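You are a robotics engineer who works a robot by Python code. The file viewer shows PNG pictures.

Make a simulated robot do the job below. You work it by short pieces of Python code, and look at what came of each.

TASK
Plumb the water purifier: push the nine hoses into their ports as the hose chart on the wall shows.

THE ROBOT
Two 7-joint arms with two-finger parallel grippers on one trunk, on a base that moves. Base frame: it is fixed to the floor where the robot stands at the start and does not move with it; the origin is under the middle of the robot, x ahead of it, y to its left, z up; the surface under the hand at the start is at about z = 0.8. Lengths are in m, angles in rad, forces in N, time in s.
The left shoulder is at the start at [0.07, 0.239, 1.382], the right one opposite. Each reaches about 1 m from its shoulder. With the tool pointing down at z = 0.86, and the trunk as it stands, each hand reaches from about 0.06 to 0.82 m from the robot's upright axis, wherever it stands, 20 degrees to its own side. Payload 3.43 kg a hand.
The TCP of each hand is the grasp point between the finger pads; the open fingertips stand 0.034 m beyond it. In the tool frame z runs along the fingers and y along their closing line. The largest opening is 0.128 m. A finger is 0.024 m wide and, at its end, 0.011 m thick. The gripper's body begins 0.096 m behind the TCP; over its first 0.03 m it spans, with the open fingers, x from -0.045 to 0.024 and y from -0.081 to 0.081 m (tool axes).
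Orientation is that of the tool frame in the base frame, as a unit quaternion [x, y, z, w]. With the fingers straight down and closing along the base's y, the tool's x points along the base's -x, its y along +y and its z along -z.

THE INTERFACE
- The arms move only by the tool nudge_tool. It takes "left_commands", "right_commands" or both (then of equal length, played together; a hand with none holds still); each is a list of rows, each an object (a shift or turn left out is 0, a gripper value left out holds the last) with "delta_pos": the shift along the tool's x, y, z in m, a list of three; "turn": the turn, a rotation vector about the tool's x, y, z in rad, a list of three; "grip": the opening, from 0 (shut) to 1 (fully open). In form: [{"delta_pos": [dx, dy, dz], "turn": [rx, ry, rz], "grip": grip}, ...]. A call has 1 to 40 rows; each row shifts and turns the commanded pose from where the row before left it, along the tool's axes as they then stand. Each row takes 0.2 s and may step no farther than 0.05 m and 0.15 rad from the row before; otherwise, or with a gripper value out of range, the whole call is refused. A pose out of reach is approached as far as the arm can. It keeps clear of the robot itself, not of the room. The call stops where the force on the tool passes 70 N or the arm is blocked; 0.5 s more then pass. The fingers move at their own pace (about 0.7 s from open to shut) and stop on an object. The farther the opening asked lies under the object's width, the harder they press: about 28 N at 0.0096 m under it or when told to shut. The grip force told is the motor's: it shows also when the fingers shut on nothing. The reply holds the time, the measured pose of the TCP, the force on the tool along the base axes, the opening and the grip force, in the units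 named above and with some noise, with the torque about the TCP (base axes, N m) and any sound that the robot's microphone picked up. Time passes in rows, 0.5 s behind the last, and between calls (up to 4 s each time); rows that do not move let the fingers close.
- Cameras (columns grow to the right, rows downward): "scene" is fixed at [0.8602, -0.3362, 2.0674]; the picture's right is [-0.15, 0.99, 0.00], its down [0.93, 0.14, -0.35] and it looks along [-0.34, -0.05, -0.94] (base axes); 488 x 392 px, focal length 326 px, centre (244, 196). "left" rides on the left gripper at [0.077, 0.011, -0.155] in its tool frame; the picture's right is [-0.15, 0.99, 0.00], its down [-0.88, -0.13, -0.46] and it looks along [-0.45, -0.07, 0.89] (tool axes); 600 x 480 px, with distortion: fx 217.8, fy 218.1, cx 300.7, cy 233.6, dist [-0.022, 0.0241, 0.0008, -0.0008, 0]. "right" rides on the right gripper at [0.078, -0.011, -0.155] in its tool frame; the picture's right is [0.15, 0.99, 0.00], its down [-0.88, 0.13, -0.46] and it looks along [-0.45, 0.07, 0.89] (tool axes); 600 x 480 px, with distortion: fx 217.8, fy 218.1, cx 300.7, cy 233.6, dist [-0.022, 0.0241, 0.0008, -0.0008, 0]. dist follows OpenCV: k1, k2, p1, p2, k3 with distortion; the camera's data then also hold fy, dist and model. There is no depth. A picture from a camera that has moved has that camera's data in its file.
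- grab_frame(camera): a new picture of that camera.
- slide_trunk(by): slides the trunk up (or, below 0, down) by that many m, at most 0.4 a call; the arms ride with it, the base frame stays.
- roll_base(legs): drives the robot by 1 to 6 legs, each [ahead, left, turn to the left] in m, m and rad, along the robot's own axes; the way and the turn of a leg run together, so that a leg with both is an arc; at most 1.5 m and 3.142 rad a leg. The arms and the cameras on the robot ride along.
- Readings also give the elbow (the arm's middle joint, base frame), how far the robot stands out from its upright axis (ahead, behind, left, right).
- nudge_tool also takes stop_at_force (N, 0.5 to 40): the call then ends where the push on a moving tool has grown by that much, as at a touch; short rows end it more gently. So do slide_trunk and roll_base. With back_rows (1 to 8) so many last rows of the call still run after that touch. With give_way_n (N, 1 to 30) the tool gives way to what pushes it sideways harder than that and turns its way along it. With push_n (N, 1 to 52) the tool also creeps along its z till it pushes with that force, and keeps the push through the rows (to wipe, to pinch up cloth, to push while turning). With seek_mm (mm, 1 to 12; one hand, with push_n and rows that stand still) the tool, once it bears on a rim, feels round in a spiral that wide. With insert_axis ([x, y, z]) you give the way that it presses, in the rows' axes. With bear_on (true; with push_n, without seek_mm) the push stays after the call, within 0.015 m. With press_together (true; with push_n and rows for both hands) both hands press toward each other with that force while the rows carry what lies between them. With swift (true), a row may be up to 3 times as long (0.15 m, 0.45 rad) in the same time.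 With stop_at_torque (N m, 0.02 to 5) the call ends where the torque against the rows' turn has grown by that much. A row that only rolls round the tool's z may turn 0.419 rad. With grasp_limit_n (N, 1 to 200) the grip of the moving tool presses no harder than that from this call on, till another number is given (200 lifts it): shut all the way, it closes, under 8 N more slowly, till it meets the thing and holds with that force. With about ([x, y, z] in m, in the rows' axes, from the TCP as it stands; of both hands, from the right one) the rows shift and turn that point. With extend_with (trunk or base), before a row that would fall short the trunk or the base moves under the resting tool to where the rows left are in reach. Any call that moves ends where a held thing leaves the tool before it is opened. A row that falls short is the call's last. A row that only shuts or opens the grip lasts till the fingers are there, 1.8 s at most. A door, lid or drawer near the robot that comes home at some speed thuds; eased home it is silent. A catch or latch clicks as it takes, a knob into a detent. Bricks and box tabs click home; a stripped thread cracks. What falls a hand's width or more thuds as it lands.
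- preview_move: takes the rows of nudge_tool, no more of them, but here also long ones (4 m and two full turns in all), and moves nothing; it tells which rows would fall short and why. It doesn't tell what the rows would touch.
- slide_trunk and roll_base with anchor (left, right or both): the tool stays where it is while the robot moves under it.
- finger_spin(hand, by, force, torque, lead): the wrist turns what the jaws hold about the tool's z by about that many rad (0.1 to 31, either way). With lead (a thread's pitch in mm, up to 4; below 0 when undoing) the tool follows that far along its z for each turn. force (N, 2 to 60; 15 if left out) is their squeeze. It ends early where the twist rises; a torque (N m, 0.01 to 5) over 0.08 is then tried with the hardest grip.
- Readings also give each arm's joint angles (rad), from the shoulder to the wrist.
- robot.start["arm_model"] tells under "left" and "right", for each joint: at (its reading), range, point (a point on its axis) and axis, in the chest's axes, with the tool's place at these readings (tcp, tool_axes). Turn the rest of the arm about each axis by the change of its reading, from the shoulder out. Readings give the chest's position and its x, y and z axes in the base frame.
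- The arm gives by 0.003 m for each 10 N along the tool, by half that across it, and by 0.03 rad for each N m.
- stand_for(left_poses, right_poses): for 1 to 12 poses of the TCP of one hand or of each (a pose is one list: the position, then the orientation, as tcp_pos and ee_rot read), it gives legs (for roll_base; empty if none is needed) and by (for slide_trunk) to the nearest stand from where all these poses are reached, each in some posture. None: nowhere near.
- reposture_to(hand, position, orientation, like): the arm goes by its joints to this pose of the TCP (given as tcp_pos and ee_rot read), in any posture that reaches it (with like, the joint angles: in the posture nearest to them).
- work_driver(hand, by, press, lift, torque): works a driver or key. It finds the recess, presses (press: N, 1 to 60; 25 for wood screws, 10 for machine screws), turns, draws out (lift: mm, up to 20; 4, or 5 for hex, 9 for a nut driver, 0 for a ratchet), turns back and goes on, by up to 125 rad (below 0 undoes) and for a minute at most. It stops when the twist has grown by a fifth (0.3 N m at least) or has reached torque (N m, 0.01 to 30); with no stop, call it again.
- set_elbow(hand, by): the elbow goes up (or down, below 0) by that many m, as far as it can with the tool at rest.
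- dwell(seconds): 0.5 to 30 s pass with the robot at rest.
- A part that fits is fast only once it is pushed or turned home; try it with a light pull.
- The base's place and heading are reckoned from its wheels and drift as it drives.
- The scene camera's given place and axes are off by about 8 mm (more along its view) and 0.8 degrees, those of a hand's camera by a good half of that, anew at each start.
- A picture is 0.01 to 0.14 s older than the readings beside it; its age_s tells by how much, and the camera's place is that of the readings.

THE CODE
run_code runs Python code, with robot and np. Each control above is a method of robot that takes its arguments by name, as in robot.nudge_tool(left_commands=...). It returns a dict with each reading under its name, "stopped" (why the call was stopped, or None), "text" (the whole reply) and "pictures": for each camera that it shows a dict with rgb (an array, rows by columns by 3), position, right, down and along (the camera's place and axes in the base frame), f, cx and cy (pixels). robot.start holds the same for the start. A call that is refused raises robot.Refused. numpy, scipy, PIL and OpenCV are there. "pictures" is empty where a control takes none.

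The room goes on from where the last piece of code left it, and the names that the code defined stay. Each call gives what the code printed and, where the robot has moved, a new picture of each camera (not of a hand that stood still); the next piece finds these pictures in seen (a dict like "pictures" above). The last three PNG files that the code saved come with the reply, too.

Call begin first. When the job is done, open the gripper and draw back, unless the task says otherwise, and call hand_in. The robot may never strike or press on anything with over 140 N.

Request:
begin()

```text
The code runs in /workdir/runs/start0.
time: 0.0
left_tcp_pos: [0.5832, -0.005, 1.3127]
left_ee_rot: [-0.001, 1.0, 0.0, 0.001]
left_wrist_force: [-0.6, -0.2, 0.4]
left_torque: [0.0, -0.05, -0.02]
left_width: 0.128
left_grip_force: 0.0
left_joint angles: [1.871, 0.255, -1.536, 1.588, -1.281, 1.672, -1.785]
left_elbow: [0.4721, 0.3161, 1.5072]
right_tcp_pos: [0.1753, -0.5538, 1.3567]
right_ee_rot: [-0.001, 1.0, 0.002, -0.001]
right_wrist_force: [-0.3, -0.4, 0.0]
right_torque: [0.0, 0.03, 0.0]
right_width: 0.1279
right_grip_force: 0.0
right_joint angles: [2.056, 0.169, 1.1, 2.267, 0.97, 1.532, 0.602]
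right_elbow: [0.4308, -0.3403, 1.5915]
trunk travel left (down, up): [-0.862, 0.078]
robot x, y, heading: [-0.003, 0.0012, -0.002]
stands out: [0.628, 0.299, 0.379, 0.636]
chest position: [0.005, -0.0018, 1.3819]
chest axes: [[1.0, 0.0, -0.0039], [0.0, 1.0, 0.0011], [0.0039, -0.0011, 1.0]]
at 0 s; pictures: scene, right, left
```

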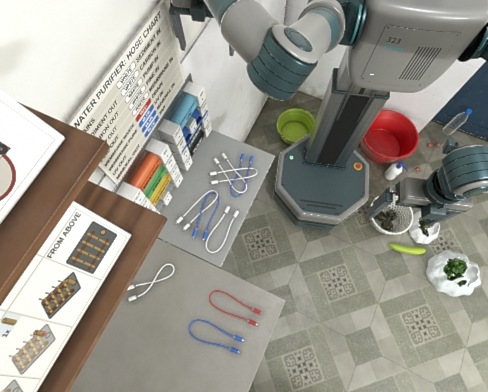

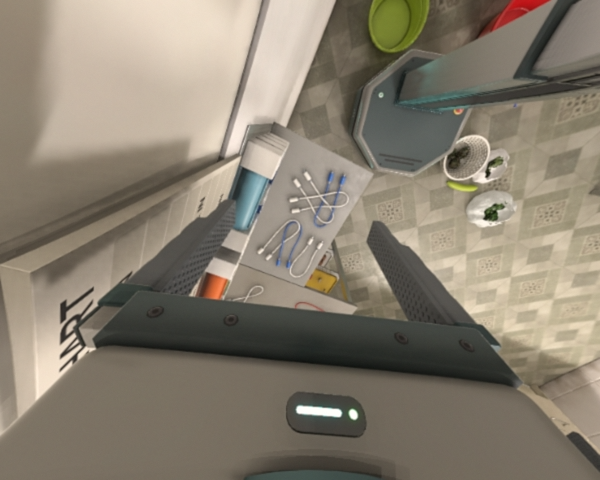

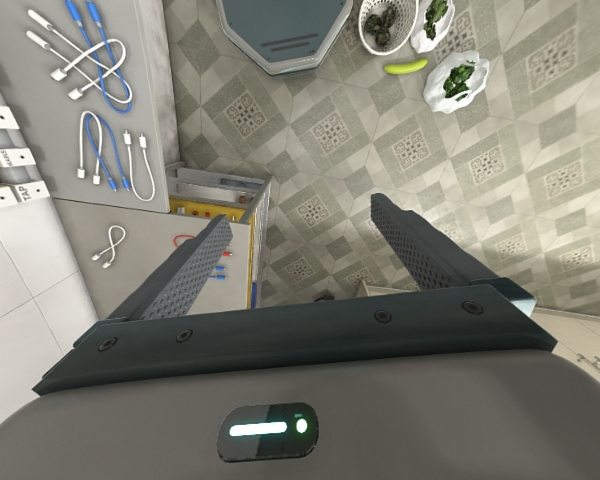

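```python
import json
from PIL import Image
s=robot.start
print({k:v for k,v in s.items() if k not in('pictures','text')})
for k,p in s['pictures'].items():
    print(k,{a:b for a,b in p.items() if a!='rgb'})
im=Image.fromarray(s['pictures']['scene']['rgb']).resize((488*3,392*3),Image.LANCZOS); im.save('a.png')
```

```text
{'stopped': None, 'time': 0.0, 'left_tcp_pos': [0.5832, -0.005, 1.3127], 'left_ee_rot': [-0.001, 1.0, 0.0, 0.001], 'left_wrist_force': [-0.6, -0.2, 0.4], 'left_torque': [0.0, -0.05, -0.02], 'left_width': 0.128, 'left_grip_force': 0.0, 'left_joint angles': [1.871, 0.255, -1.536, 1.588, -1.281, 1.672, -1.785], 'left_elbow': [0.4721, 0.3161, 1.5072], 'right_tcp_pos': [0.1753, -0.5538, 1.3567], 'right_ee_rot': [-0.001, 1.0, 0.002, -0.001], 'right_wrist_force': [-0.3, -0.4, 0.0], 'right_torque': [0.0, 0.03, 0.0], 'right_width': 0.1279, 'right_grip_force': 0.0, 'right_joint angles': [2.056, 0.169, 1.1, 2.267, 0.97, 1.532, 0.602], 'right_elbow': [0.4308, -0.3403, 1.5915], 'trunk travel left (down, up)': [-0.862, 0.078], 'robot x, y, heading': [-0.003, 0.0012, -0.002], 'stands out': [0.628, 0.299, 0.379, 0.636], 'chest position': [0.005, -0.0018, 1.3819], 'chest axes': [[1.0, 0.0, -0.0039], [0.0, 1.0, 0.0011], [0.0039, -0.0011, 1.0]], 'arm_model': {'left': {'at': [1.87082, 0.25429, -1.53606, 1.58773, -1.28037, 1.67255, -1.78547], 'range': [[-1.15192, 2.96706], [-0.40143, 2.56563], [-2.56563, 2.56563], [0.03491, 2.51327], [-2.86234, 2.86234], [-2.00713, 2.00713], [-3.00197, 3.00197]], 'point': [[0.0646, 0.1648, 0.0004], [0.0646, 0.241, 0.0003], [0.1833, 0.2733, 0.0375], [0.4677, 0.3173, 0.1279], [0.521, 0.2204, 0.1486], [0.5699, -0.002, 0.1725], [0.5703, -0.002, 0.1175]], 'axis': [[0.0, -1.0, 0.0011], [-0.2992, 0.0011, 0.9542], [-0.9235, -0.2518, -0.2893], [0.3074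, -0.0346, -0.951], [-0.2137, 0.9713, -0.1045], [0.9765, 0.2156, 0.0066], [-0.0071, 0.0014, 1.0]], 'slides': [False, False, False, False, False, False, False], 'tcp': [0.5716, -0.0023, -0.0634], 'tool_axes': [[-1.0, -0.0026, -0.0071], [-0.0026, 1.0, -0.0014], [0.0071, -0.0014, -1.0]]}, 'right': {'at': [2.05565, 0.1686, 1.09921, 2.26753, 0.97058, 1.5331, 0.60179], 'range': [[-1.15192, 2.96706], [-0.40143, 2.56563], [-2.56563, 2.56563], [0.03491, 2.51327], [-2.86234, 2.86234], [-2.00713, 2.00713], [-3.00197, 3.00197]], 'point': [[0.0646, -0.1618, 0.0008], [0.0646, -0.2379, 0.0009], [0.1765, -0.2594, 0.0604], [0.4263, -0.3382, 0.2101], [0.3521, -0.4218, 0.224], [0.1637, -0.5513, 0.2143], [0.164, -0.5513, 0.1593]], 'axis': [[0.0, -1.0, 0.0011], [0.4694, -0.001, -0.883], [0.8704, -0.1673, 0.463], [0.3509, -0.4487, -0.8219], [-0.8234, -0.5659, -0.0426], [0.5662, -0.8242, 0.0046], [0.0066, -0.0011, -1.0]], 'slides': [False, False, False, False, False, False, False], 'tcp': [0.1652, -0.5515, -0.0217], 'tool_axes': [[-1.0, -0.0001, -0.0066], [-0.0001, 1.0, -0.0011], [0.0066, -0.0011, -1.0]]}}}
scene {'position': array([ 0.8602, -0.3362,  2.0674]), 'right': array([-0.1505,  0.9886,  0.    ]), 'down': array([ 0.9268,  0.1411, -0.3479]), 'along': array([-0.344 , -0.0524, -0.9375]), 'f': 325.7, 'cx': 244.0, 'cy': 196.0, 'age_s': 0.108}
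right {'position': array([ 0.099 , -0.5657,  1.5124]), 'right': array([-0.1457,  0.9893,  0.001 ]), 'down': array([0.881 , 0.1293, 0.4551]), 'along': array([ 0.4502,  0.0672, -0.8905]), 'f': 217.8, 'cx': 300.7, 'cy': 233.6, 'fy': 218.1, 'dist': array([-0.022 ,  0.0241,  0.0008, -0.0008,  0.    ]), 'model': 'radial', 'age_s': 0.039}
left {'position': array([0.505 , 0.0062, 1.4673]), 'right': array([0.1435, 0.9897, 0.0013]), 'down': array([ 0.8815, -0.1284,  0.4545]), 'along': array([ 0.45  , -0.064 , -0.8908]), 'f': 217.8, 'cx': 300.7, 'cy': 233.6, 'fy': 218.1, 'dist': array([-0.022 ,  0.0241,  0.0008, -0.0008,  0.    ]), 'model': 'radial', 'age_s': 0.013}
at 0 s; pictures: a.png
```

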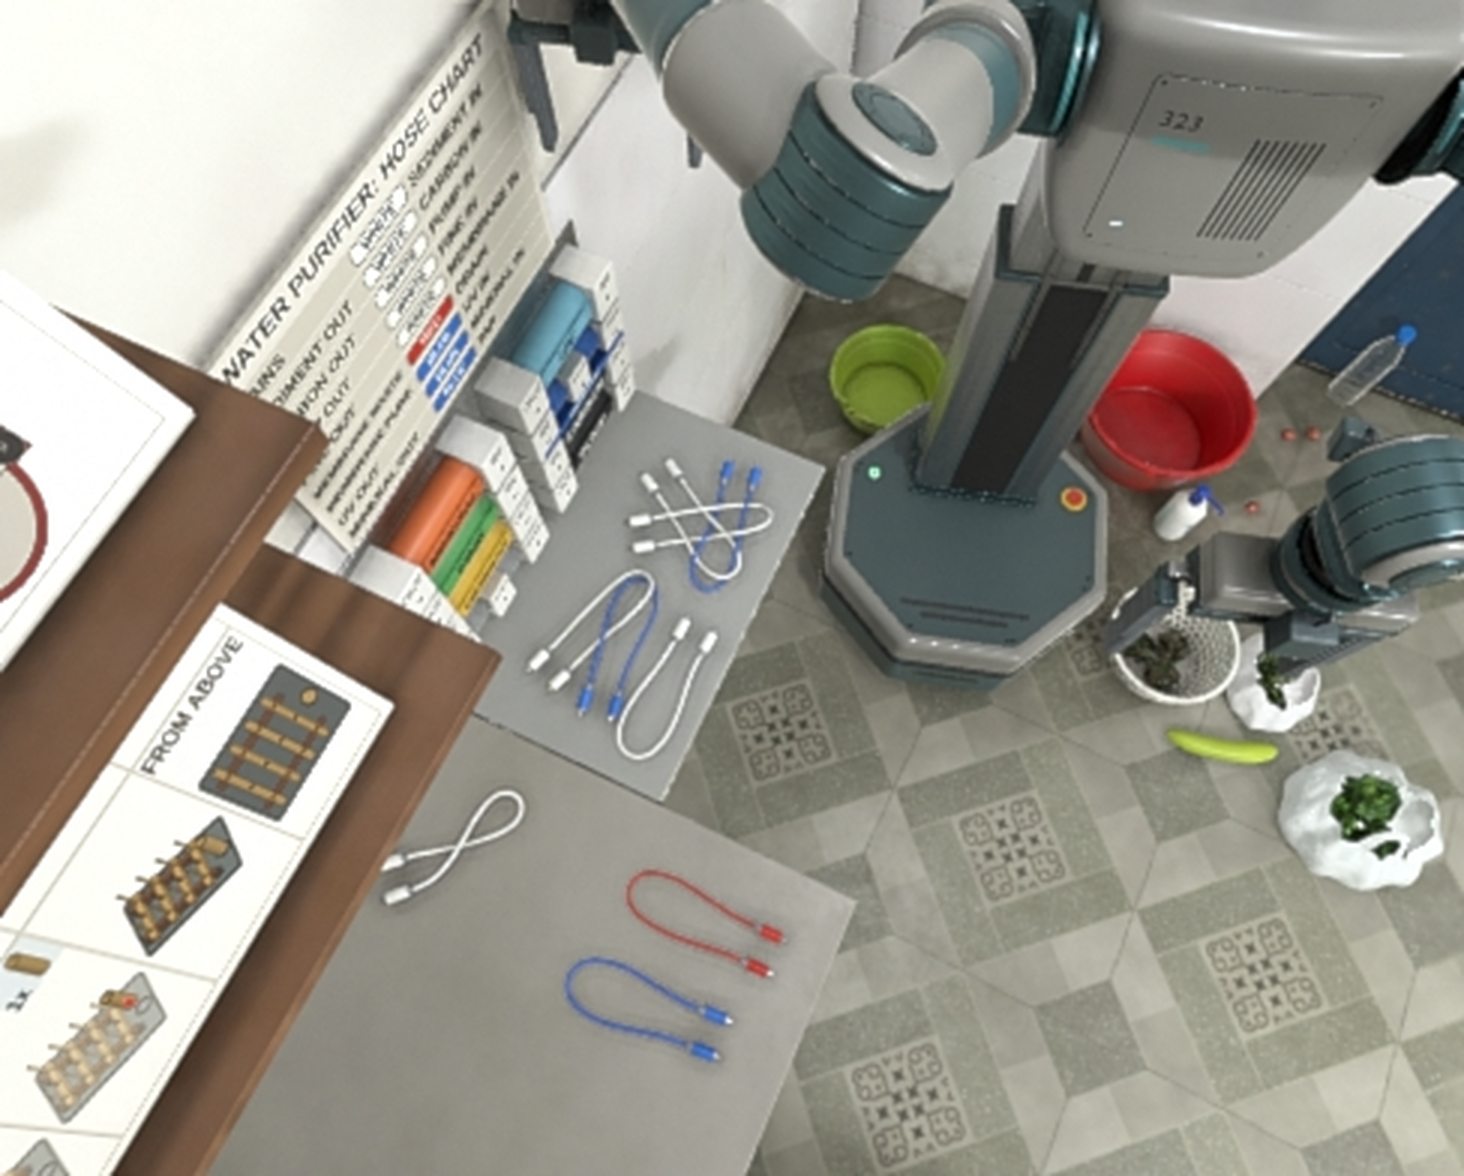

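```python
import cv2, time
from scipy.spatial.transform import Rotation as Rot
np.set_printoptions(precision=4,suppress=True,linewidth=160)
def Kd(p):
    K=np.array([[p['f'],0,p['cx']],[0,p.get('fy',p['f']),p['cy']],[0,0,1.]])
    d=np.array(p.get('dist',np.zeros(5)),float)
    return K,d
def camR(p): return np.stack([p['right'],p['down'],p['along']],1)
def ray(p,u,v):
    K,d=Kd(p)
    x=cv2.undistortPointsIter(np.array([[[u,v]]],float),K,d,None,None,(3,50,1e-9))[0,0]
    r=camR(p)@np.array([x[0],x[1],1.]); return np.array(p['position']),r/np.linalg.norm(r)
def onz(p,u,v,z):
    o,r=ray(p,u,v); return o+r*(z-o[2])/r[2]
def proj(p,X):
    K,d=Kd(p); X=np.atleast_2d(X).astype(float)
    Xc=(X-p['position'])@camR(p)
    return cv2.projectPoints(Xc,np.zeros(3),np.zeros(3),K,d)[0][:,0]
def tri(obs):
    A=np.zeros((3,3));b=np.zeros(3);rs=[]
    for p,u,v in obs:
        o,r=ray(p,u,v);M=np.eye(3)-np.outer(r,r);A+=M;b+=M@o;rs.append((o,M))
    X=np.linalg.solve(A,b)
    return X,[round(float(np.linalg.norm(M@(X-o))),4) for o,M in rs]
P0=s['pictures']
sc=P0['scene']
for n,(u,v) in dict(c1=(824,467),c2=(664,798),c3=(854,902),c4=(750,1170),back=(640,392),h=(700,520),red=(770,935),w=(395,890)).items():
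    print(n,onz(sc,u/3,v/3,0.8))
print(tri([(sc,824/3,467/3),(P0['right'],373,174)]))
print(tri([(sc,664/3,798/3),(P0['left'],168,213)]))
print(tri([(sc,854/3,902/3),(P0['left'],251,224),(P0['right'],356,313)]))
for k in('left','right'):
    Image.fromarray(P0[k]['rgb']).resize((1200,960),Image.LANCZOS).save(k+'.png')
```

```text
c1 [ 0.19   -0.3033  0.8   ]
c2 [ 0.692 -0.45   0.8  ]
c3 [ 0.7817 -0.1956  0.8   ]
c4 [ 1.0875 -0.281   0.8   ]
back [ 0.1069 -0.59    0.8   ]
h [ 0.3002 -0.4675  0.8   ]
red [ 0.8355 -0.293   0.8   ]
w [ 0.8534 -0.7604  0.8   ]
(array([ 0.2049, -0.311 ,  0.8196]), [0.0082, 0.0082])
(array([ 0.696 , -0.4473,  0.8231]), [0.0011, 0.0011])
(array([ 0.7854, -0.2044,  0.8196]), [0.007, 0.0127, 0.0181])
at 0 s; pictures: left.png, right.png
```

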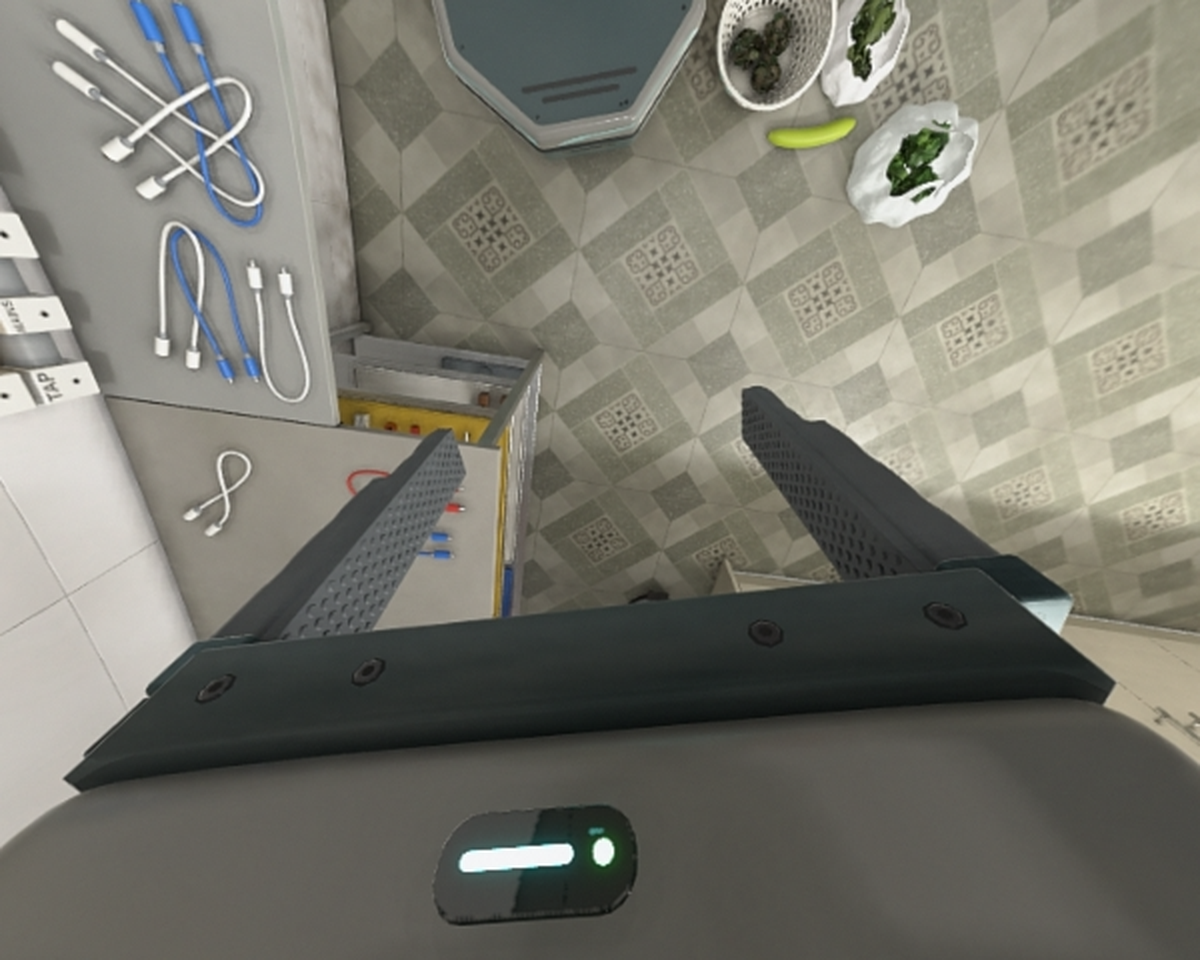

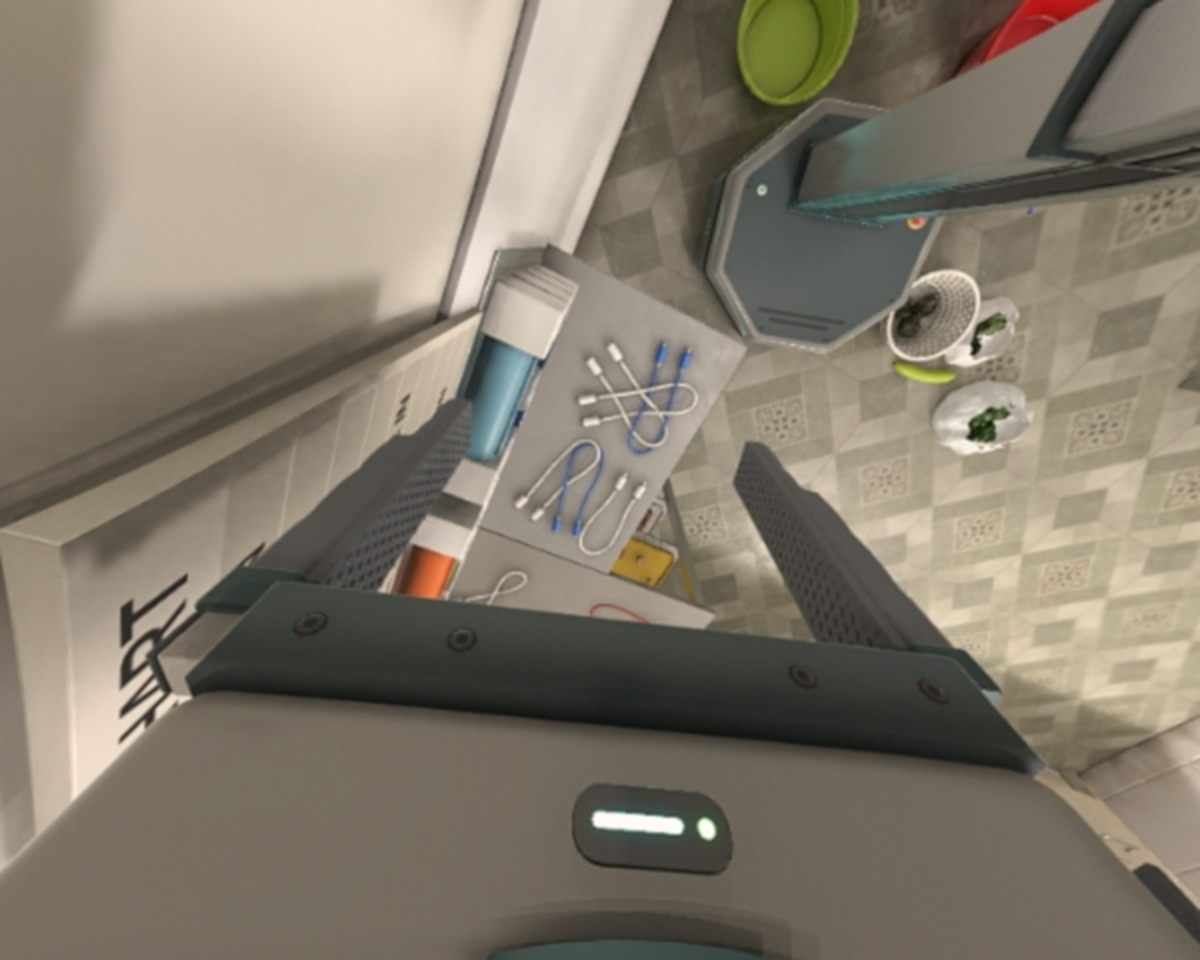

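```python
ang=np.radians(-15.6)
A=np.array([np.cos(ang),np.sin(ang),0]);N=np.array([-np.sin(ang),np.cos(ang),0]);Z=np.array([0,0,1.])
WM=np.stack([A,N,Z],1)
def toW(X): return np.asarray(X)@WM
def frW(w): return WM@np.asarray(w,float)
for n,(u,v) in dict(cuc1=(1168,738),cuc2=(1278,752),basket=(1175,660),bag=(1360,820),bagedge=(1285,820),bagb=(1370,888),bottle=(1175,530),green=(890,390),red=(1170,430),basefront=(960,690)).items():
    X=onz(sc,u/3,v/3,0.03);print(n,X,toW(X))
L=P0['left']
for n,(u,v) in dict(t2leg=(540,355),t2legb=(365,330),cab=(725,565),cab2=(1200,635),thing=(650,597),t1base=(358,320),t1base2=(328,0)).items():
    X=onz(L,u/2,v/2,0.0);print(n,X,toW(X))
print(toW([0.696,-0.447,0.82]),toW([0.205,-0.311,0.82]),toW([0.785,-0.204,0.82]))
```

```text
cuc1 [0.3074 0.5076 0.03  ] [0.1595 0.5716 0.03  ]
cuc2 [0.3026 0.7352 0.03  ] [0.0938 0.7895 0.03  ]
basket [0.1326 0.5231 0.03  ] [-0.0129  0.5395  0.03  ]
bag [0.4195 0.8951 0.03  ] [0.1633 0.9749 0.03  ]
bagedge [0.4425 0.7435 0.03  ] [0.2263 0.8352 0.03  ]
bagb [0.5525 0.9054 0.03  ] [0.2887 1.0207 0.03  ]
bottle [-0.1781  0.5248  0.03  ] [-0.3127  0.4575  0.03  ]
green [-0.4467 -0.1509  0.03  ] [-0.3897 -0.2654  0.03  ]
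red [-0.4376  0.5145  0.03  ] [-0.5598  0.3778  0.03  ]
basefront [0.2694 0.0676 0.03  ] [0.2413 0.1376 0.03  ]
t2leg [ 0.7997 -0.2421  0.    ] [ 0.8354 -0.0181  0.    ]
t2legb [ 0.6368 -0.7912  0.    ] [ 0.8261 -0.5909  0.    ]
cab [1.7873 0.3576 0.    ] [1.6252 0.8251 0.    ]
cab2 [2.4633 2.4354 0.    ] [1.7176 3.0081 0.    ]
thing [1.9208 0.0226 0.    ] [1.844  0.5383 0.    ]
t1base [ 0.6037 -0.8015  0.    ] [ 0.797  -0.6097  0.    ]
t1base2 [-0.1004 -0.5691  0.    ] [ 0.0563 -0.5752  0.    ]
[ 0.7906 -0.2434  0.82  ] [ 0.2811 -0.2444  0.82  ] [0.8109 0.0146 0.82  ]
at 0 s; pictures: none, as the robot has not moved
```

```python
ST={'r':s}
def upd(r):
    if r is not None and 'left_tcp_pos' in r: ST['r']=r
    return r
def pose(h):
    r=ST['r']; return np.array(r[h+'_tcp_pos'],float),Rot.from_quat(r[h+'_ee_rot']).as_matrix()
def mkrows(p0,R0,p1,R1,step=0.04,astep=0.12,grip=None,nmin=1):
    rv=Rot.from_matrix(R0.T@R1).as_rotvec(); d=np.asarray(p1)-p0
    n=int(max(nmin,np.ceil(np.linalg.norm(d)/step),np.ceil(np.linalg.norm(rv)/astep)))
    rows=[];R=R0.copy()
    for i in range(n):
        row={'delta_pos':(R.T@d/n).tolist(),'turn':(rv/n).tolist()}
        if grip is not None: row['grip']=grip
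        rows.append(row); R=R@Rot.from_rotvec(rv/n).as_matrix()
    return rows
def brief(h):
    r=ST['r'];p,R=pose(h)
    print(h,'W',toW(p),'z',toW(R[:,2]),'x',toW(R[:,0]),'F',toW(r[h+'_wrist_force']).round(1),'w',r[h+'_width'],'gf',r[h+'_grip_force'],'t',r['time'],'stop',r['stopped'])
def preview(h,p1,R1):
    p0,R0=pose(h); r=robot.preview_move(**{h+'_commands':mkrows(p0,R0,p1,R1,0.049,0.149)[:40]}); return r['text']
def goto(h,p1,R1=None,grip=None,step=0.04,astep=0.12,quiet=False,**kw):
    p0,R0=pose(h)
    if R1 is None: R1=R0
    rows=mkrows(p0,R0,p1,R1,step,astep,grip)
    for i in range(0,len(rows),40):
        r=upd(robot.nudge_tool(**{h+'_commands':rows[i:i+40]},**kw))
        if r['stopped']: break
    if not quiet: brief(h)
    return r
def Rtool(zdir,xhint):
    z=np.asarray(zdir,float);z/=np.linalg.norm(z);x=np.asarray(xhint,float);x=x-z*(x@z);x/=np.linalg.norm(x)
    return np.stack([x,np.cross(z,x),z],1)
g=robot.grab_frame(camera='left');print(g.keys(),g['text'])
r=goto('right',[0.40,-0.36,1.36]);print(r['text'])
Rl=Rtool(-N,-Z)
print(preview('left',frW([0.55,-0.1,1.25]),Rl))
print(preview('left',frW([0.55,-0.1,1.25]),Rtool(-N,Z)))
```

```text
dict_keys(['stopped', 'text', 'taken', 'pictures']) taken
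right W [ 0.4644 -0.2621  1.3597] z [-0.003   0.0033 -1.    ] x [-0.9626 -0.2708  0.002 ] F [0.3 0.6 0.3] w 0.1279 gf 0.0 t 3.0 stop None
time: 3.0
left_tcp_pos: [0.5811, -0.0036, 1.3128]
left_ee_rot: [-0.001, 1.0, 0.001, 0.0]
left_wrist_force: [0.6, 0.4, 0.3]
left_torque: [-0.01, 0.02, -0.02]
left_width: 0.128
left_grip_force: 0.0
left_joint angles: [1.869, 0.253, -1.538, 1.59, -1.281, 1.672, -1.784]
left_elbow: [0.4713, 0.3169, 1.5121]
right_tcp_pos: [0.3768, -0.3773, 1.3597]
right_ee_rot: [-0.001, 1.0, 0.002, -0.001]
right_wrist_force: [0.4, 0.5, 0.3]
right_torque: [-0.01, 0.02, 0.01]
right_width: 0.1279
right_grip_force: 0.0
right_joint angles: [1.67, -0.408, 0.946, 2.258, 1.04, 2.002, 1.143]
right_elbow: [0.4676, -0.0923, 1.4442]
right hand out of reach, approached as far as the arm can: row 8 (row 8: joint 2, 6 at its end (1 is at the shoulder); short by 0.028 m and 0.0 rad)
right joints allow a turn about the tool's z of: [1.745, -4.014]
trunk travel left (down, up): [-0.862, 0.078]
robot x, y, heading: [-0.003, 0.0012, -0.002]
stands out: [0.628, 0.299, 0.38, 0.458]
chest position: [0.0064, 0.0001, 1.384]
chest axes: [[1.0, 0.0, -0.0042], [0.0, 1.0, 0.0001], [0.0042, -0.0001, 1.0]]
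left hand would fall short: row 2, 3, 4, 5, 6, 7, 8, 9, 10, 11, 12, 13, 14, 15, 16 (row 2: the arm would meet the other arm; short by 0.006 m and 0.052 rad; another posture of the arm reaches the last pose; with extend_with the robot looks for a place from which the rows are in reach)
every row is in reach
at 3 s; pictures: scene, right
```

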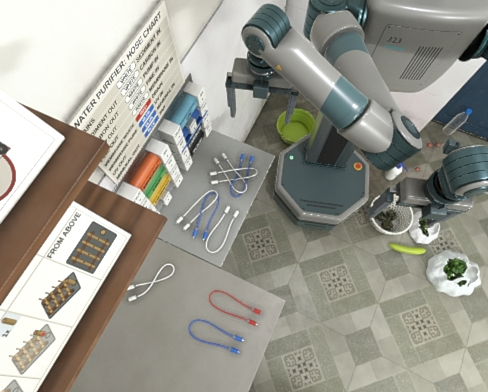

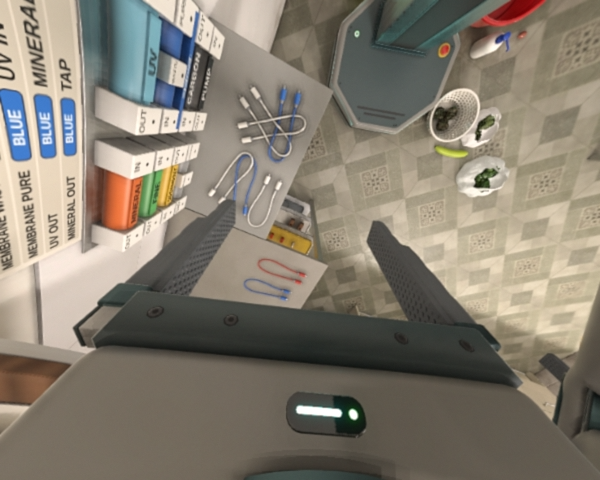

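```python
def onn(p,u,v,n):
    o,r=ray(p,u,v); return o+r*(n-o@N)/(r@N)
for nm,(u,v),(u2,v2) in [('low',(265,545),(500,655)),('hi',(70,315),(328,430))]:
    X=onn(sc,u/3,v/3,-0.6);print(nm,toW(X),toW(onz(sc,u2/3,v2/3,X[2])))
AM=s['arm_model']
def fk(h,q,full=False):
    m=AM[h];R=np.eye(3);t=np.zeros(3);pts=[];axs=[]
    for i in range(7):
        p=np.array(m['point'][i]);a=np.array(m['axis'][i]);a=a/np.linalg.norm(a)
        pts.append(R@p+t);axs.append(R@a)
        Ri=Rot.from_rotvec(a*(q[i]-m['at'][i])).as_matrix()
        t=R@(p-Ri@p)+t;R=R@Ri
    T=R@np.array(m['tcp'])+t;Rt=R@np.array(m['tool_axes']).T
    return (T,Rt,np.array(pts),np.array(axs)) if full else (T,Rt)
def chest():
    r=ST['r'];return np.array(r['chest position']),np.array(r['chest axes']).T
c,C=chest()
for h in('left','right'):
    T,Rt=fk(h,ST['r'][h+'_joint angles']);print(C@T+c,pose(h)[0],Rot.from_matrix((C@Rt).T@pose(h)[1]).as_rotvec())
from scipy.optimize import least_squares
def ik(h,p,R,q0,cC=None,wq=0.01):
    c,C=cC if cC is not None else chest()
    pl=C.T@(np.asarray(p)-c);Rl=C.T@R
    rg=np.array(AM[h]['range']);lo=rg[:,0]+0.03;hi=rg[:,1]-0.03
    mid=rg.mean(1);hw=(rg[:,1]-rg[:,0])/2
    def f(q):
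        T,Rt=fk(h,q)
        return np.r_[(T-pl)*10,Rot.from_matrix(Rl.T@Rt).as_rotvec()*3,wq*((q-mid)/hw)**3*3]
    o=least_squares(f,np.clip(q0,lo+1e-3,hi-1e-3),bounds=(lo,hi),max_nfev=80)
    q=o.x;e=np.linalg.norm(o.fun[:6]);T,Rt,pts,_=fk(h,q,True)
    return q,e,C@pts[3]+c,float(np.min(np.minimum(q-rg[:,0],rg[:,1]-q)))
rng=np.random.default_rng(0)
def iks(h,p,R,n=12,cC=None):
    rg=np.array(AM[h]['range']);out=[]
    for i in range(n):
        q,e,el,mg=ik(h,p,R,rng.uniform(rg[:,0],rg[:,1]),cC)
        if e<0.01 and not any(np.abs(q-o[0]).max()<0.3 for o in out): out.append((q,el,mg))
    return sorted(out,key=lambda o:-o[2])
t0=time.time()
for h,y in(('right',-0.3),('left',0.3)):
  for x in (1,-1):
    print(h,x)
    for q,el,mg in iks(h,[0.45,y,1.15],Rtool([0,0,-1],[x,0,0])): print(q.round(2),el.round(2),round(mg,2))
print(time.time()-t0)
```

```text
low [ 0.7839 -0.6     1.2817] [ 0.7873 -0.3647  1.2817]
hi [ 0.7566 -0.6     1.5762] [ 0.7598 -0.417   1.5762]
[ 0.5769 -0.0026  1.3163] [ 0.5811 -0.0036  1.3128] [-0.0008  0.0014 -0.0007]
[ 0.3726 -0.3757  1.3629] [ 0.3768 -0.3773  1.3597] [-0.0038  0.0017 -0.0018]
right 1
[ 1.68  1.09 -1.71  2.29  1.59 -1.51 -1.94] [ 0.3  -0.6   1.41] 0.22
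[-0.83  2.29  0.59  2.29 -1.43  1.    1.16] [ 0.31 -0.55  1.56] 0.22
[ 1.7   1.08 -1.72  2.29 -1.55  1.5   1.2 ] [ 0.3  -0.6   1.41] 0.22
right -1
[-0.83  2.28  0.6   2.29  1.71 -1.01  1.16] [ 0.31 -0.55  1.56] 0.22
[ 1.68  1.09 -1.71  2.29  1.59 -1.51  1.2 ] [ 0.3  -0.6   1.41] 0.22
left 1
[-0.83  2.29  0.6   2.29 -1.43  1.    1.17] [0.31 0.55 1.56] 0.22
[ 1.7   1.08 -1.73  2.29 -1.55  1.5   1.21] [0.3  0.6  1.41] 0.22
left -1
[-0.84  2.29  0.6   2.29 -1.43  1.01 -1.97] [0.31 0.55 1.56] 0.22
[-0.84  2.29  0.61  2.29  1.71 -1.01  1.17] [0.31 0.55 1.56] 0.22
[ 1.7   1.08 -1.72  2.29 -1.55  1.5  -1.93] [0.3  0.6  1.41] 0.22
[ 1.69  1.08 -1.71  2.29  1.59 -1.51  1.21] [0.3  0.6  1.41] 0.22
11.243800640106201
at 3 s; pictures: none, as the robot has not moved
```

```python
tg=frW([0.52,0.28,0])
r=upd(robot.roll_base(legs=[[0.3,0.02,0],[tg[0]-0.3,tg[1]-0.02,0]]));print(r['text'])
```

```text
time: 8.4
left_tcp_pos: [1.1569, 0.1287, 1.3136]
left_ee_rot: [-0.002, 1.0, 0.0, 0.001]
left_wrist_force: [0.3, 0.2, -0.4]
left_torque: [0.0, -0.01, 0.0]
left_width: 0.128
left_grip_force: 0.0
left_joint angles: [1.869, 0.253, -1.538, 1.59, -1.281, 1.672, -1.784]
left_elbow: [1.0497, 0.4501, 1.5102]
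right_tcp_pos: [0.9529, -0.2446, 1.3608]
right_ee_rot: [-0.001, 1.0, 0.002, -0.001]
right_wrist_force: [0.3, 1.1, 0.1]
right_torque: [-0.03, -0.01, 0.03]
right_width: 0.1279
right_grip_force: 0.0
right_joint angles: [1.672, -0.408, 0.946, 2.258, 1.04, 2.002, 1.143]
right_elbow: [1.0473, 0.0425, 1.4451]
trunk travel left (down, up): [-0.864, 0.076]
robot x, y, heading: [0.5751, 0.1334, 0.001]
stands out: [0.628, 0.299, 0.38, 0.459]
chest position: [0.5823, 0.1318, 1.3824]
chest axes: [[1.0, 0.0004, -0.0038], [-0.0004, 1.0, 0.0002], [0.0038, -0.0002, 1.0]]
at 8 s; pictures: scene, right, left
```

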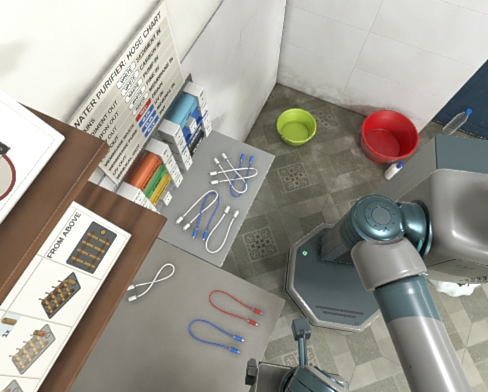

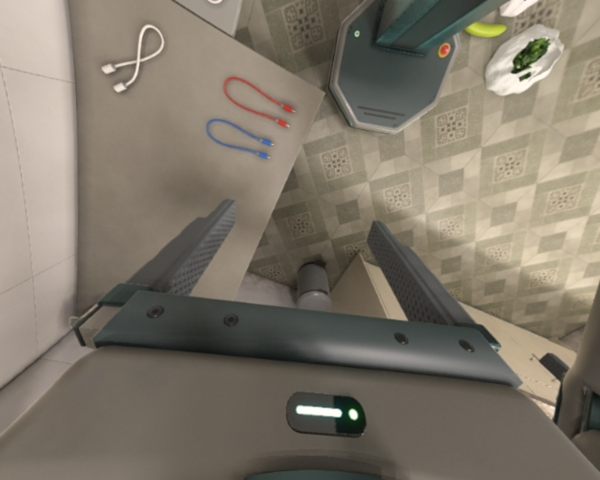

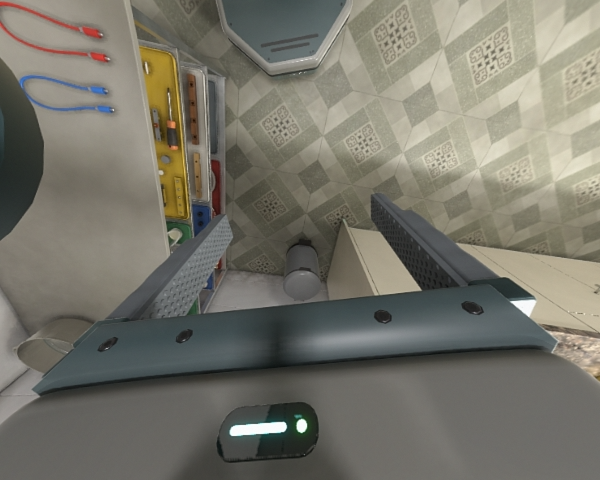

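```python
c,C=chest()
for h,y in(('right',-0.25),):
  for x in (1,-1):
   for zd in ([1,0,-1],[1,0,-0.2]):
    print(h,x,zd)
    for q,el,mg in iks(h,c+[0.55,y,-0.25],Rtool(zd,[0,0,x]),n=8): print(q.round(2),(el-c).round(2),round(mg,2))
```

```text
right 1 [1, 0, -1]
[ 1.26  1.   -1.5   2.46 -2.61  1.49  1.48] [ 0.31 -0.58 -0.08] 0.06
[ 1.33  1.   -1.59  2.46  0.53 -1.47 -1.62] [ 0.32 -0.58 -0.06] 0.06
[ 0.42 -0.36  0.32  2.46 -0.22 -1.98  2.62] [ 0.26 -0.1  -0.36] 0.03
right 1 [1, 0, -0.2]
[ 0.44  0.93 -1.01  2.47  2.69  1.33  1.33] [ 0.2  -0.56 -0.24] 0.05
[-0.05 -0.21  0.19  2.47  0.18 -1.05  2.82] [ 0.08 -0.16 -0.42] 0.05
[ 0.33  0.88 -0.87  2.47 -0.44 -1.29 -1.91] [ 0.18 -0.55 -0.27] 0.05
right -1 [1, 0, -1]
[ 1.32  1.   -1.58  2.46 -2.61  1.47 -1.62] [ 0.32 -0.58 -0.06] 0.06
[ 1.01  0.97 -1.2   2.46  0.52 -1.58  1.34] [ 0.3  -0.57 -0.13] 0.06
[-1.11  2.38  0.64  2.46 -2.7   1.17 -1.06] [ 0.37 -0.52  0.12] 0.04
right -1 [1, 0, -0.2]
[ 0.56  0.96 -1.16  2.47  2.67  1.37 -1.72] [ 0.22 -0.57 -0.22] 0.05
[ 0.01  0.51 -0.35  2.47 -0.27 -1.1   0.69] [ 0.1  -0.44 -0.38] 0.05
at 8 s; pictures: none, as the robot has not moved
```

```python
def repo(h,p,R,like=None):
    kw={} if like is None else {'like':[float(x) for x in like]}
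    r=upd(robot.reposture_to(hand=h,position=[float(x) for x in p],orientation=Rot.from_matrix(R).as_quat().tolist(),**kw))
    brief(h);print(r[h+'_joint angles'],'elbow W',toW(r[h+'_elbow']));return r
c,C=chest()
Rf=Rtool([1,0,-0.35],[0,0,-1])
try:
    repo('left',c+[0.56,0.24,-0.3],Rf,[0.01,0.51,-0.35,2.4,-0.27,-1.1,0.69])
    repo('right',c+[0.56,-0.24,-0.3],Rf,[0.01,0.51,-0.35,2.4,-0.27,-1.1,0.69])
except robot.Refused as e: print(e)
print(ST['r']['text'])
```

```text
left W [0.9999 0.6652 1.0842] z [ 0.9102  0.2512 -0.3292] x [-0.3172 -0.0881 -0.9443] F [-0.2 -0.5 -0.3] w 0.128 gf 0.1 t 14.7 stop None
[0.229, 0.747, -0.726, 2.402, -0.311, -1.264, 1.054] elbow W [0.5411 0.8272 1.0667]
right W [1.1282 0.2029 1.0821] z [ 0.9088  0.253  -0.3318] x [-0.3208 -0.085  -0.9433] F [-0.2 -0.7 -0.1] w 0.1279 gf 0.0 t 22.2 stop None
[0.216, 0.75, -0.712, 2.396, -0.304, -1.253, 1.056] elbow W [ 0.8173 -0.168   1.0704]
time: 22.2
left_tcp_pos: [1.1425, 0.3706, 1.0824]
left_ee_rot: [0.001, 0.815, -0.001, 0.58]
left_wrist_force: [0.1, -1.1, 0.3]
left_torque: [0.02, 0.02, 0.0]
left_width: 0.128
left_grip_force: 0.0
left_joint angles: [0.227, 0.745, -0.728, 2.396, -0.312, -1.26, 1.056]
left_elbow: [0.7448, 0.6475, 1.0685]
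right_tcp_pos: [1.1412, -0.108, 1.0821]
right_ee_rot: [0.002, 0.816, 0.001, 0.578]
right_wrist_force: [-0.4, -0.6, -0.1]
right_torque: [0.03, -0.02, -0.04]
right_width: 0.1279
right_grip_force: 0.0
right_joint angles: [0.216, 0.75, -0.712, 2.396, -0.304, -1.253, 1.056]
right_elbow: [0.742, -0.3816, 1.0704]
trunk travel left (down, up): [-0.864, 0.076]
robot x, y, heading: [0.5751, 0.1334, 0.001]
stands out: [0.602, 0.299, 0.599, 0.601]
chest position: [0.5801, 0.1322, 1.384]
chest axes: [[1.0, 0.0004, -0.0023], [-0.0004, 1.0, 0.0], [0.0023, 0.0, 1.0]]
at 22 s; pictures: scene, right, left
```

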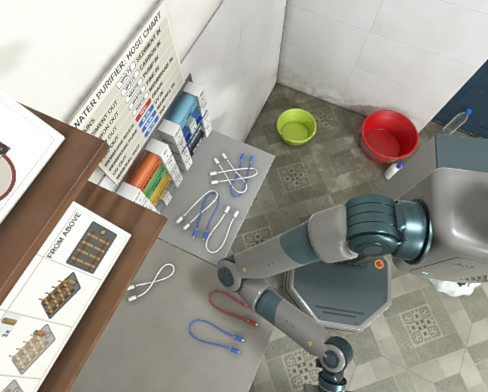

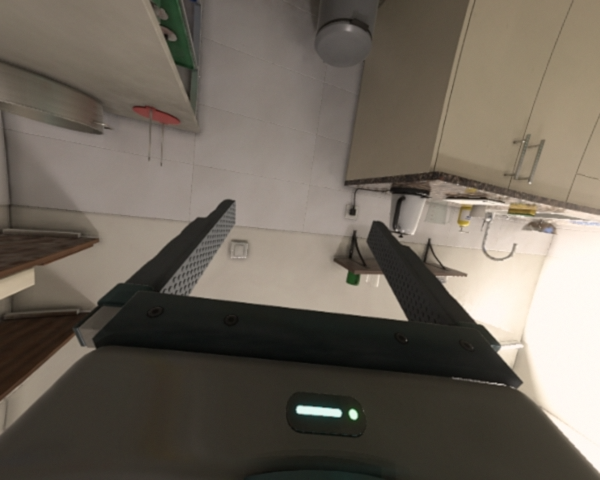

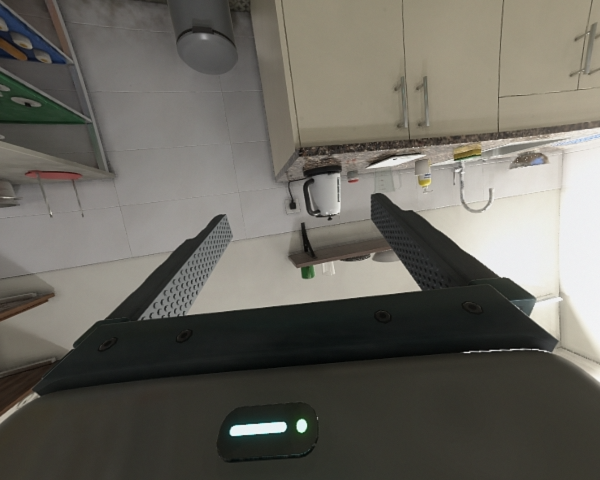

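```python
X,e=tri([(sc,505/3,597/3),(P0['left'],45/2,314/2)]);print(toW(X),e)
if toW(X)[1]<-0.44:
    r=upd(robot.roll_base(legs=[[0,0,float(ang-np.pi/2)]]));print(r['text'])
```

```text
[ 0.6529 -0.5317  0.8854] [0.0033, 0.0033]
time: 26.9
left_tcp_pos: [0.6396, -0.4763, 1.0827]
left_ee_rot: [0.656, 0.483, -0.467, 0.344]
left_wrist_force: [-0.6, -0.7, -0.5]
left_torque: [-0.03, 0.02, 0.0]
left_width: 0.128
left_grip_force: 0.1
left_joint angles: [0.227, 0.744, -0.728, 2.396, -0.312, -1.26, 1.056]
left_elbow: [1.0217, -0.1771, 1.0681]
right_tcp_pos: [0.1802, -0.3378, 1.0829]
right_ee_rot: [0.657, 0.484, -0.464, 0.345]
right_wrist_force: [0.4, 0.0, -0.1]
right_torque: [0.0, -0.03, 0.0]
right_width: 0.1279
right_grip_force: 0.1
right_joint angles: [0.216, 0.75, -0.71, 2.396, -0.304, -1.253, 1.058]
right_elbow: [0.0349, 0.126, 1.0698]
trunk travel left (down, up): [-0.864, 0.076]
robot x, y, heading: [0.5756, 0.1335, -1.863]
stands out: [0.602, 0.299, 0.598, 0.601]
chest position: [0.5761, 0.1302, 1.3839]
chest axes: [[-0.2916, -0.9565, -0.0023], [0.9565, -0.2916, 0.0002], [-0.0009, -0.0021, 1.0]]
at 27 s; pictures: scene, right, left
```

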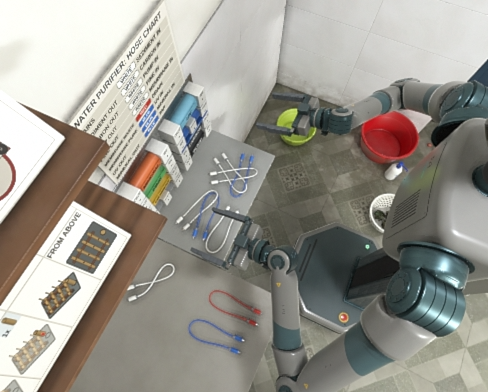

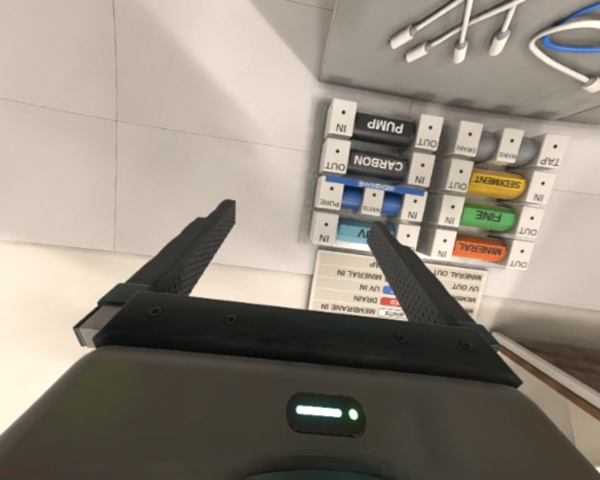

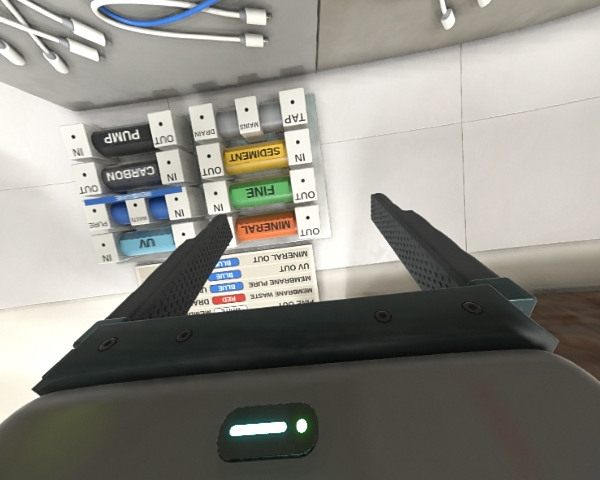

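```python
PICS={}
def snap(h,name=None):
    p=robot.grab_frame(camera=h)['pictures'][h]
    if name: PICS[name]=p
    return p
def show(p,fn,box=None,k=2,flip=False,pts=None,grid=0):
    from PIL import ImageDraw
    im=Image.fromarray(p['rgb'])
    if box is None: box=(0,0,im.width,im.height)
    box=[int(round(b)) for b in box]
    im=im.crop(box);im=im.resize((im.width*k,im.height*k),Image.BICUBIC)
    d=ImageDraw.Draw(im)
    if pts is not None:
        for u,v in pts:
            x=(u+.5-box[0])*k;y=(v+.5-box[1])*k;d.line([x-5,y,x+5,y],fill=(255,0,255));d.line([x,y-5,x,y+5],fill=(255,0,255))
    if grid:
        for u in range((box[0]//grid+1)*grid,box[2],grid):
            x=(u+.5-box[0])*k;d.line([x,0,x,8],fill=(255,0,0));d.text((x+2,8),str(u),fill=(255,0,0))
        for v in range((box[1]//grid+1)*grid,box[3],grid):
            y=(v+.5-box[1])*k;d.line([0,y,8,y],fill=(255,0,0));d.text((10,y-5),str(v),fill=(255,0,0))
    if flip: im=im.rotate(180)
    im.save(fn);return im
PICS['L0']=seen['left'];PICS['R0']=seen['right']
def Rw(pitch,yaw=0):
    # tool looks at the wall, pitched down, camera beneath
    f=Rot.from_rotvec(Z*np.radians(yaw)).apply(-N);t=np.radians(pitch)
    return Rtool(f*np.cos(t)-Z*np.sin(t),-f*np.sin(t)-Z*np.cos(t))
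goto('left',frW([0.58,-0.40,1.40]),Rw(25))
p=snap('left','chart');show(p,'a.png',(100,20,500,320),3,True)
```

```text
left W [ 0.5801 -0.4009  1.4002] z [ 0.0015 -0.9047 -0.426 ] x [-0.0027  0.426  -0.9047] F [-0.2 -0.6 -0.1] w 0.128 gf 0.0 t 30.3 stop None
at 30 s; pictures: scene, left, a.png
```

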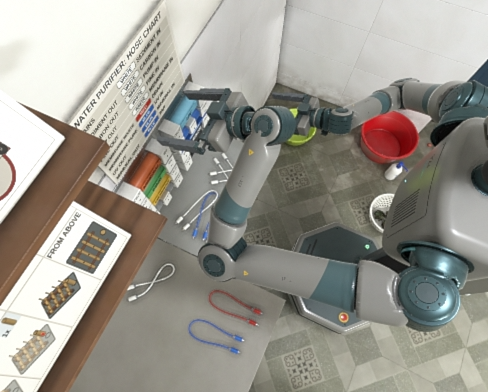

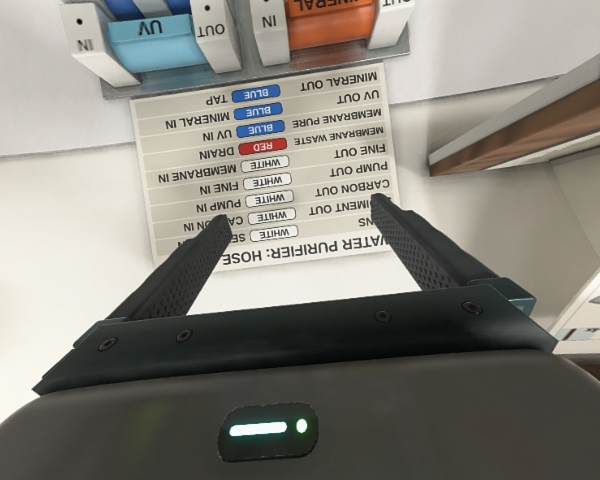

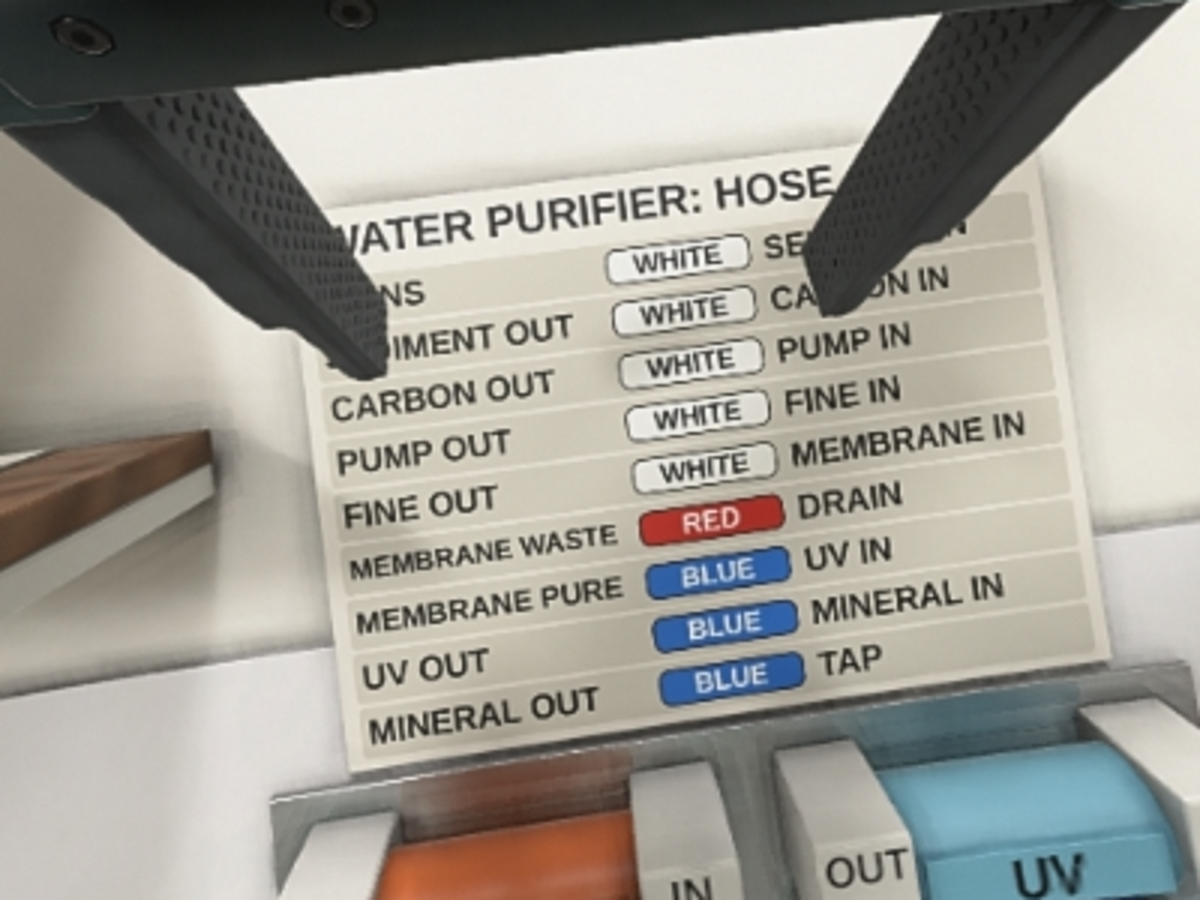

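```python
goto('left',frW([0.60,-0.42,1.10]),Rw(25))
p=snap('left','P1');show(p,'a.png',(50,0,550,300),3,True)
goto('left',frW([0.50,-0.42,1.10]),Rw(30,-10))
p=snap('left','P2');show(p,'b.png',(50,0,550,300),3,True)
```

```text
left W [ 0.6022 -0.4207  1.0983] z [-0.0003 -0.9073 -0.4206] x [ 0.0038  0.4206 -0.9073] F [ 0.4  0.7 -0.7] w 0.128 gf 0.1 t 32.4 stop None
left W [ 0.4986 -0.4218  1.0999] z [-0.1454 -0.8536 -0.5002] x [ 0.0858  0.4928 -0.8659] F [0.1 0.4 0.4] w 0.128 gf 0.0 t 33.7 stop None
at 34 s; pictures: scene, left, a.png, b.png
```

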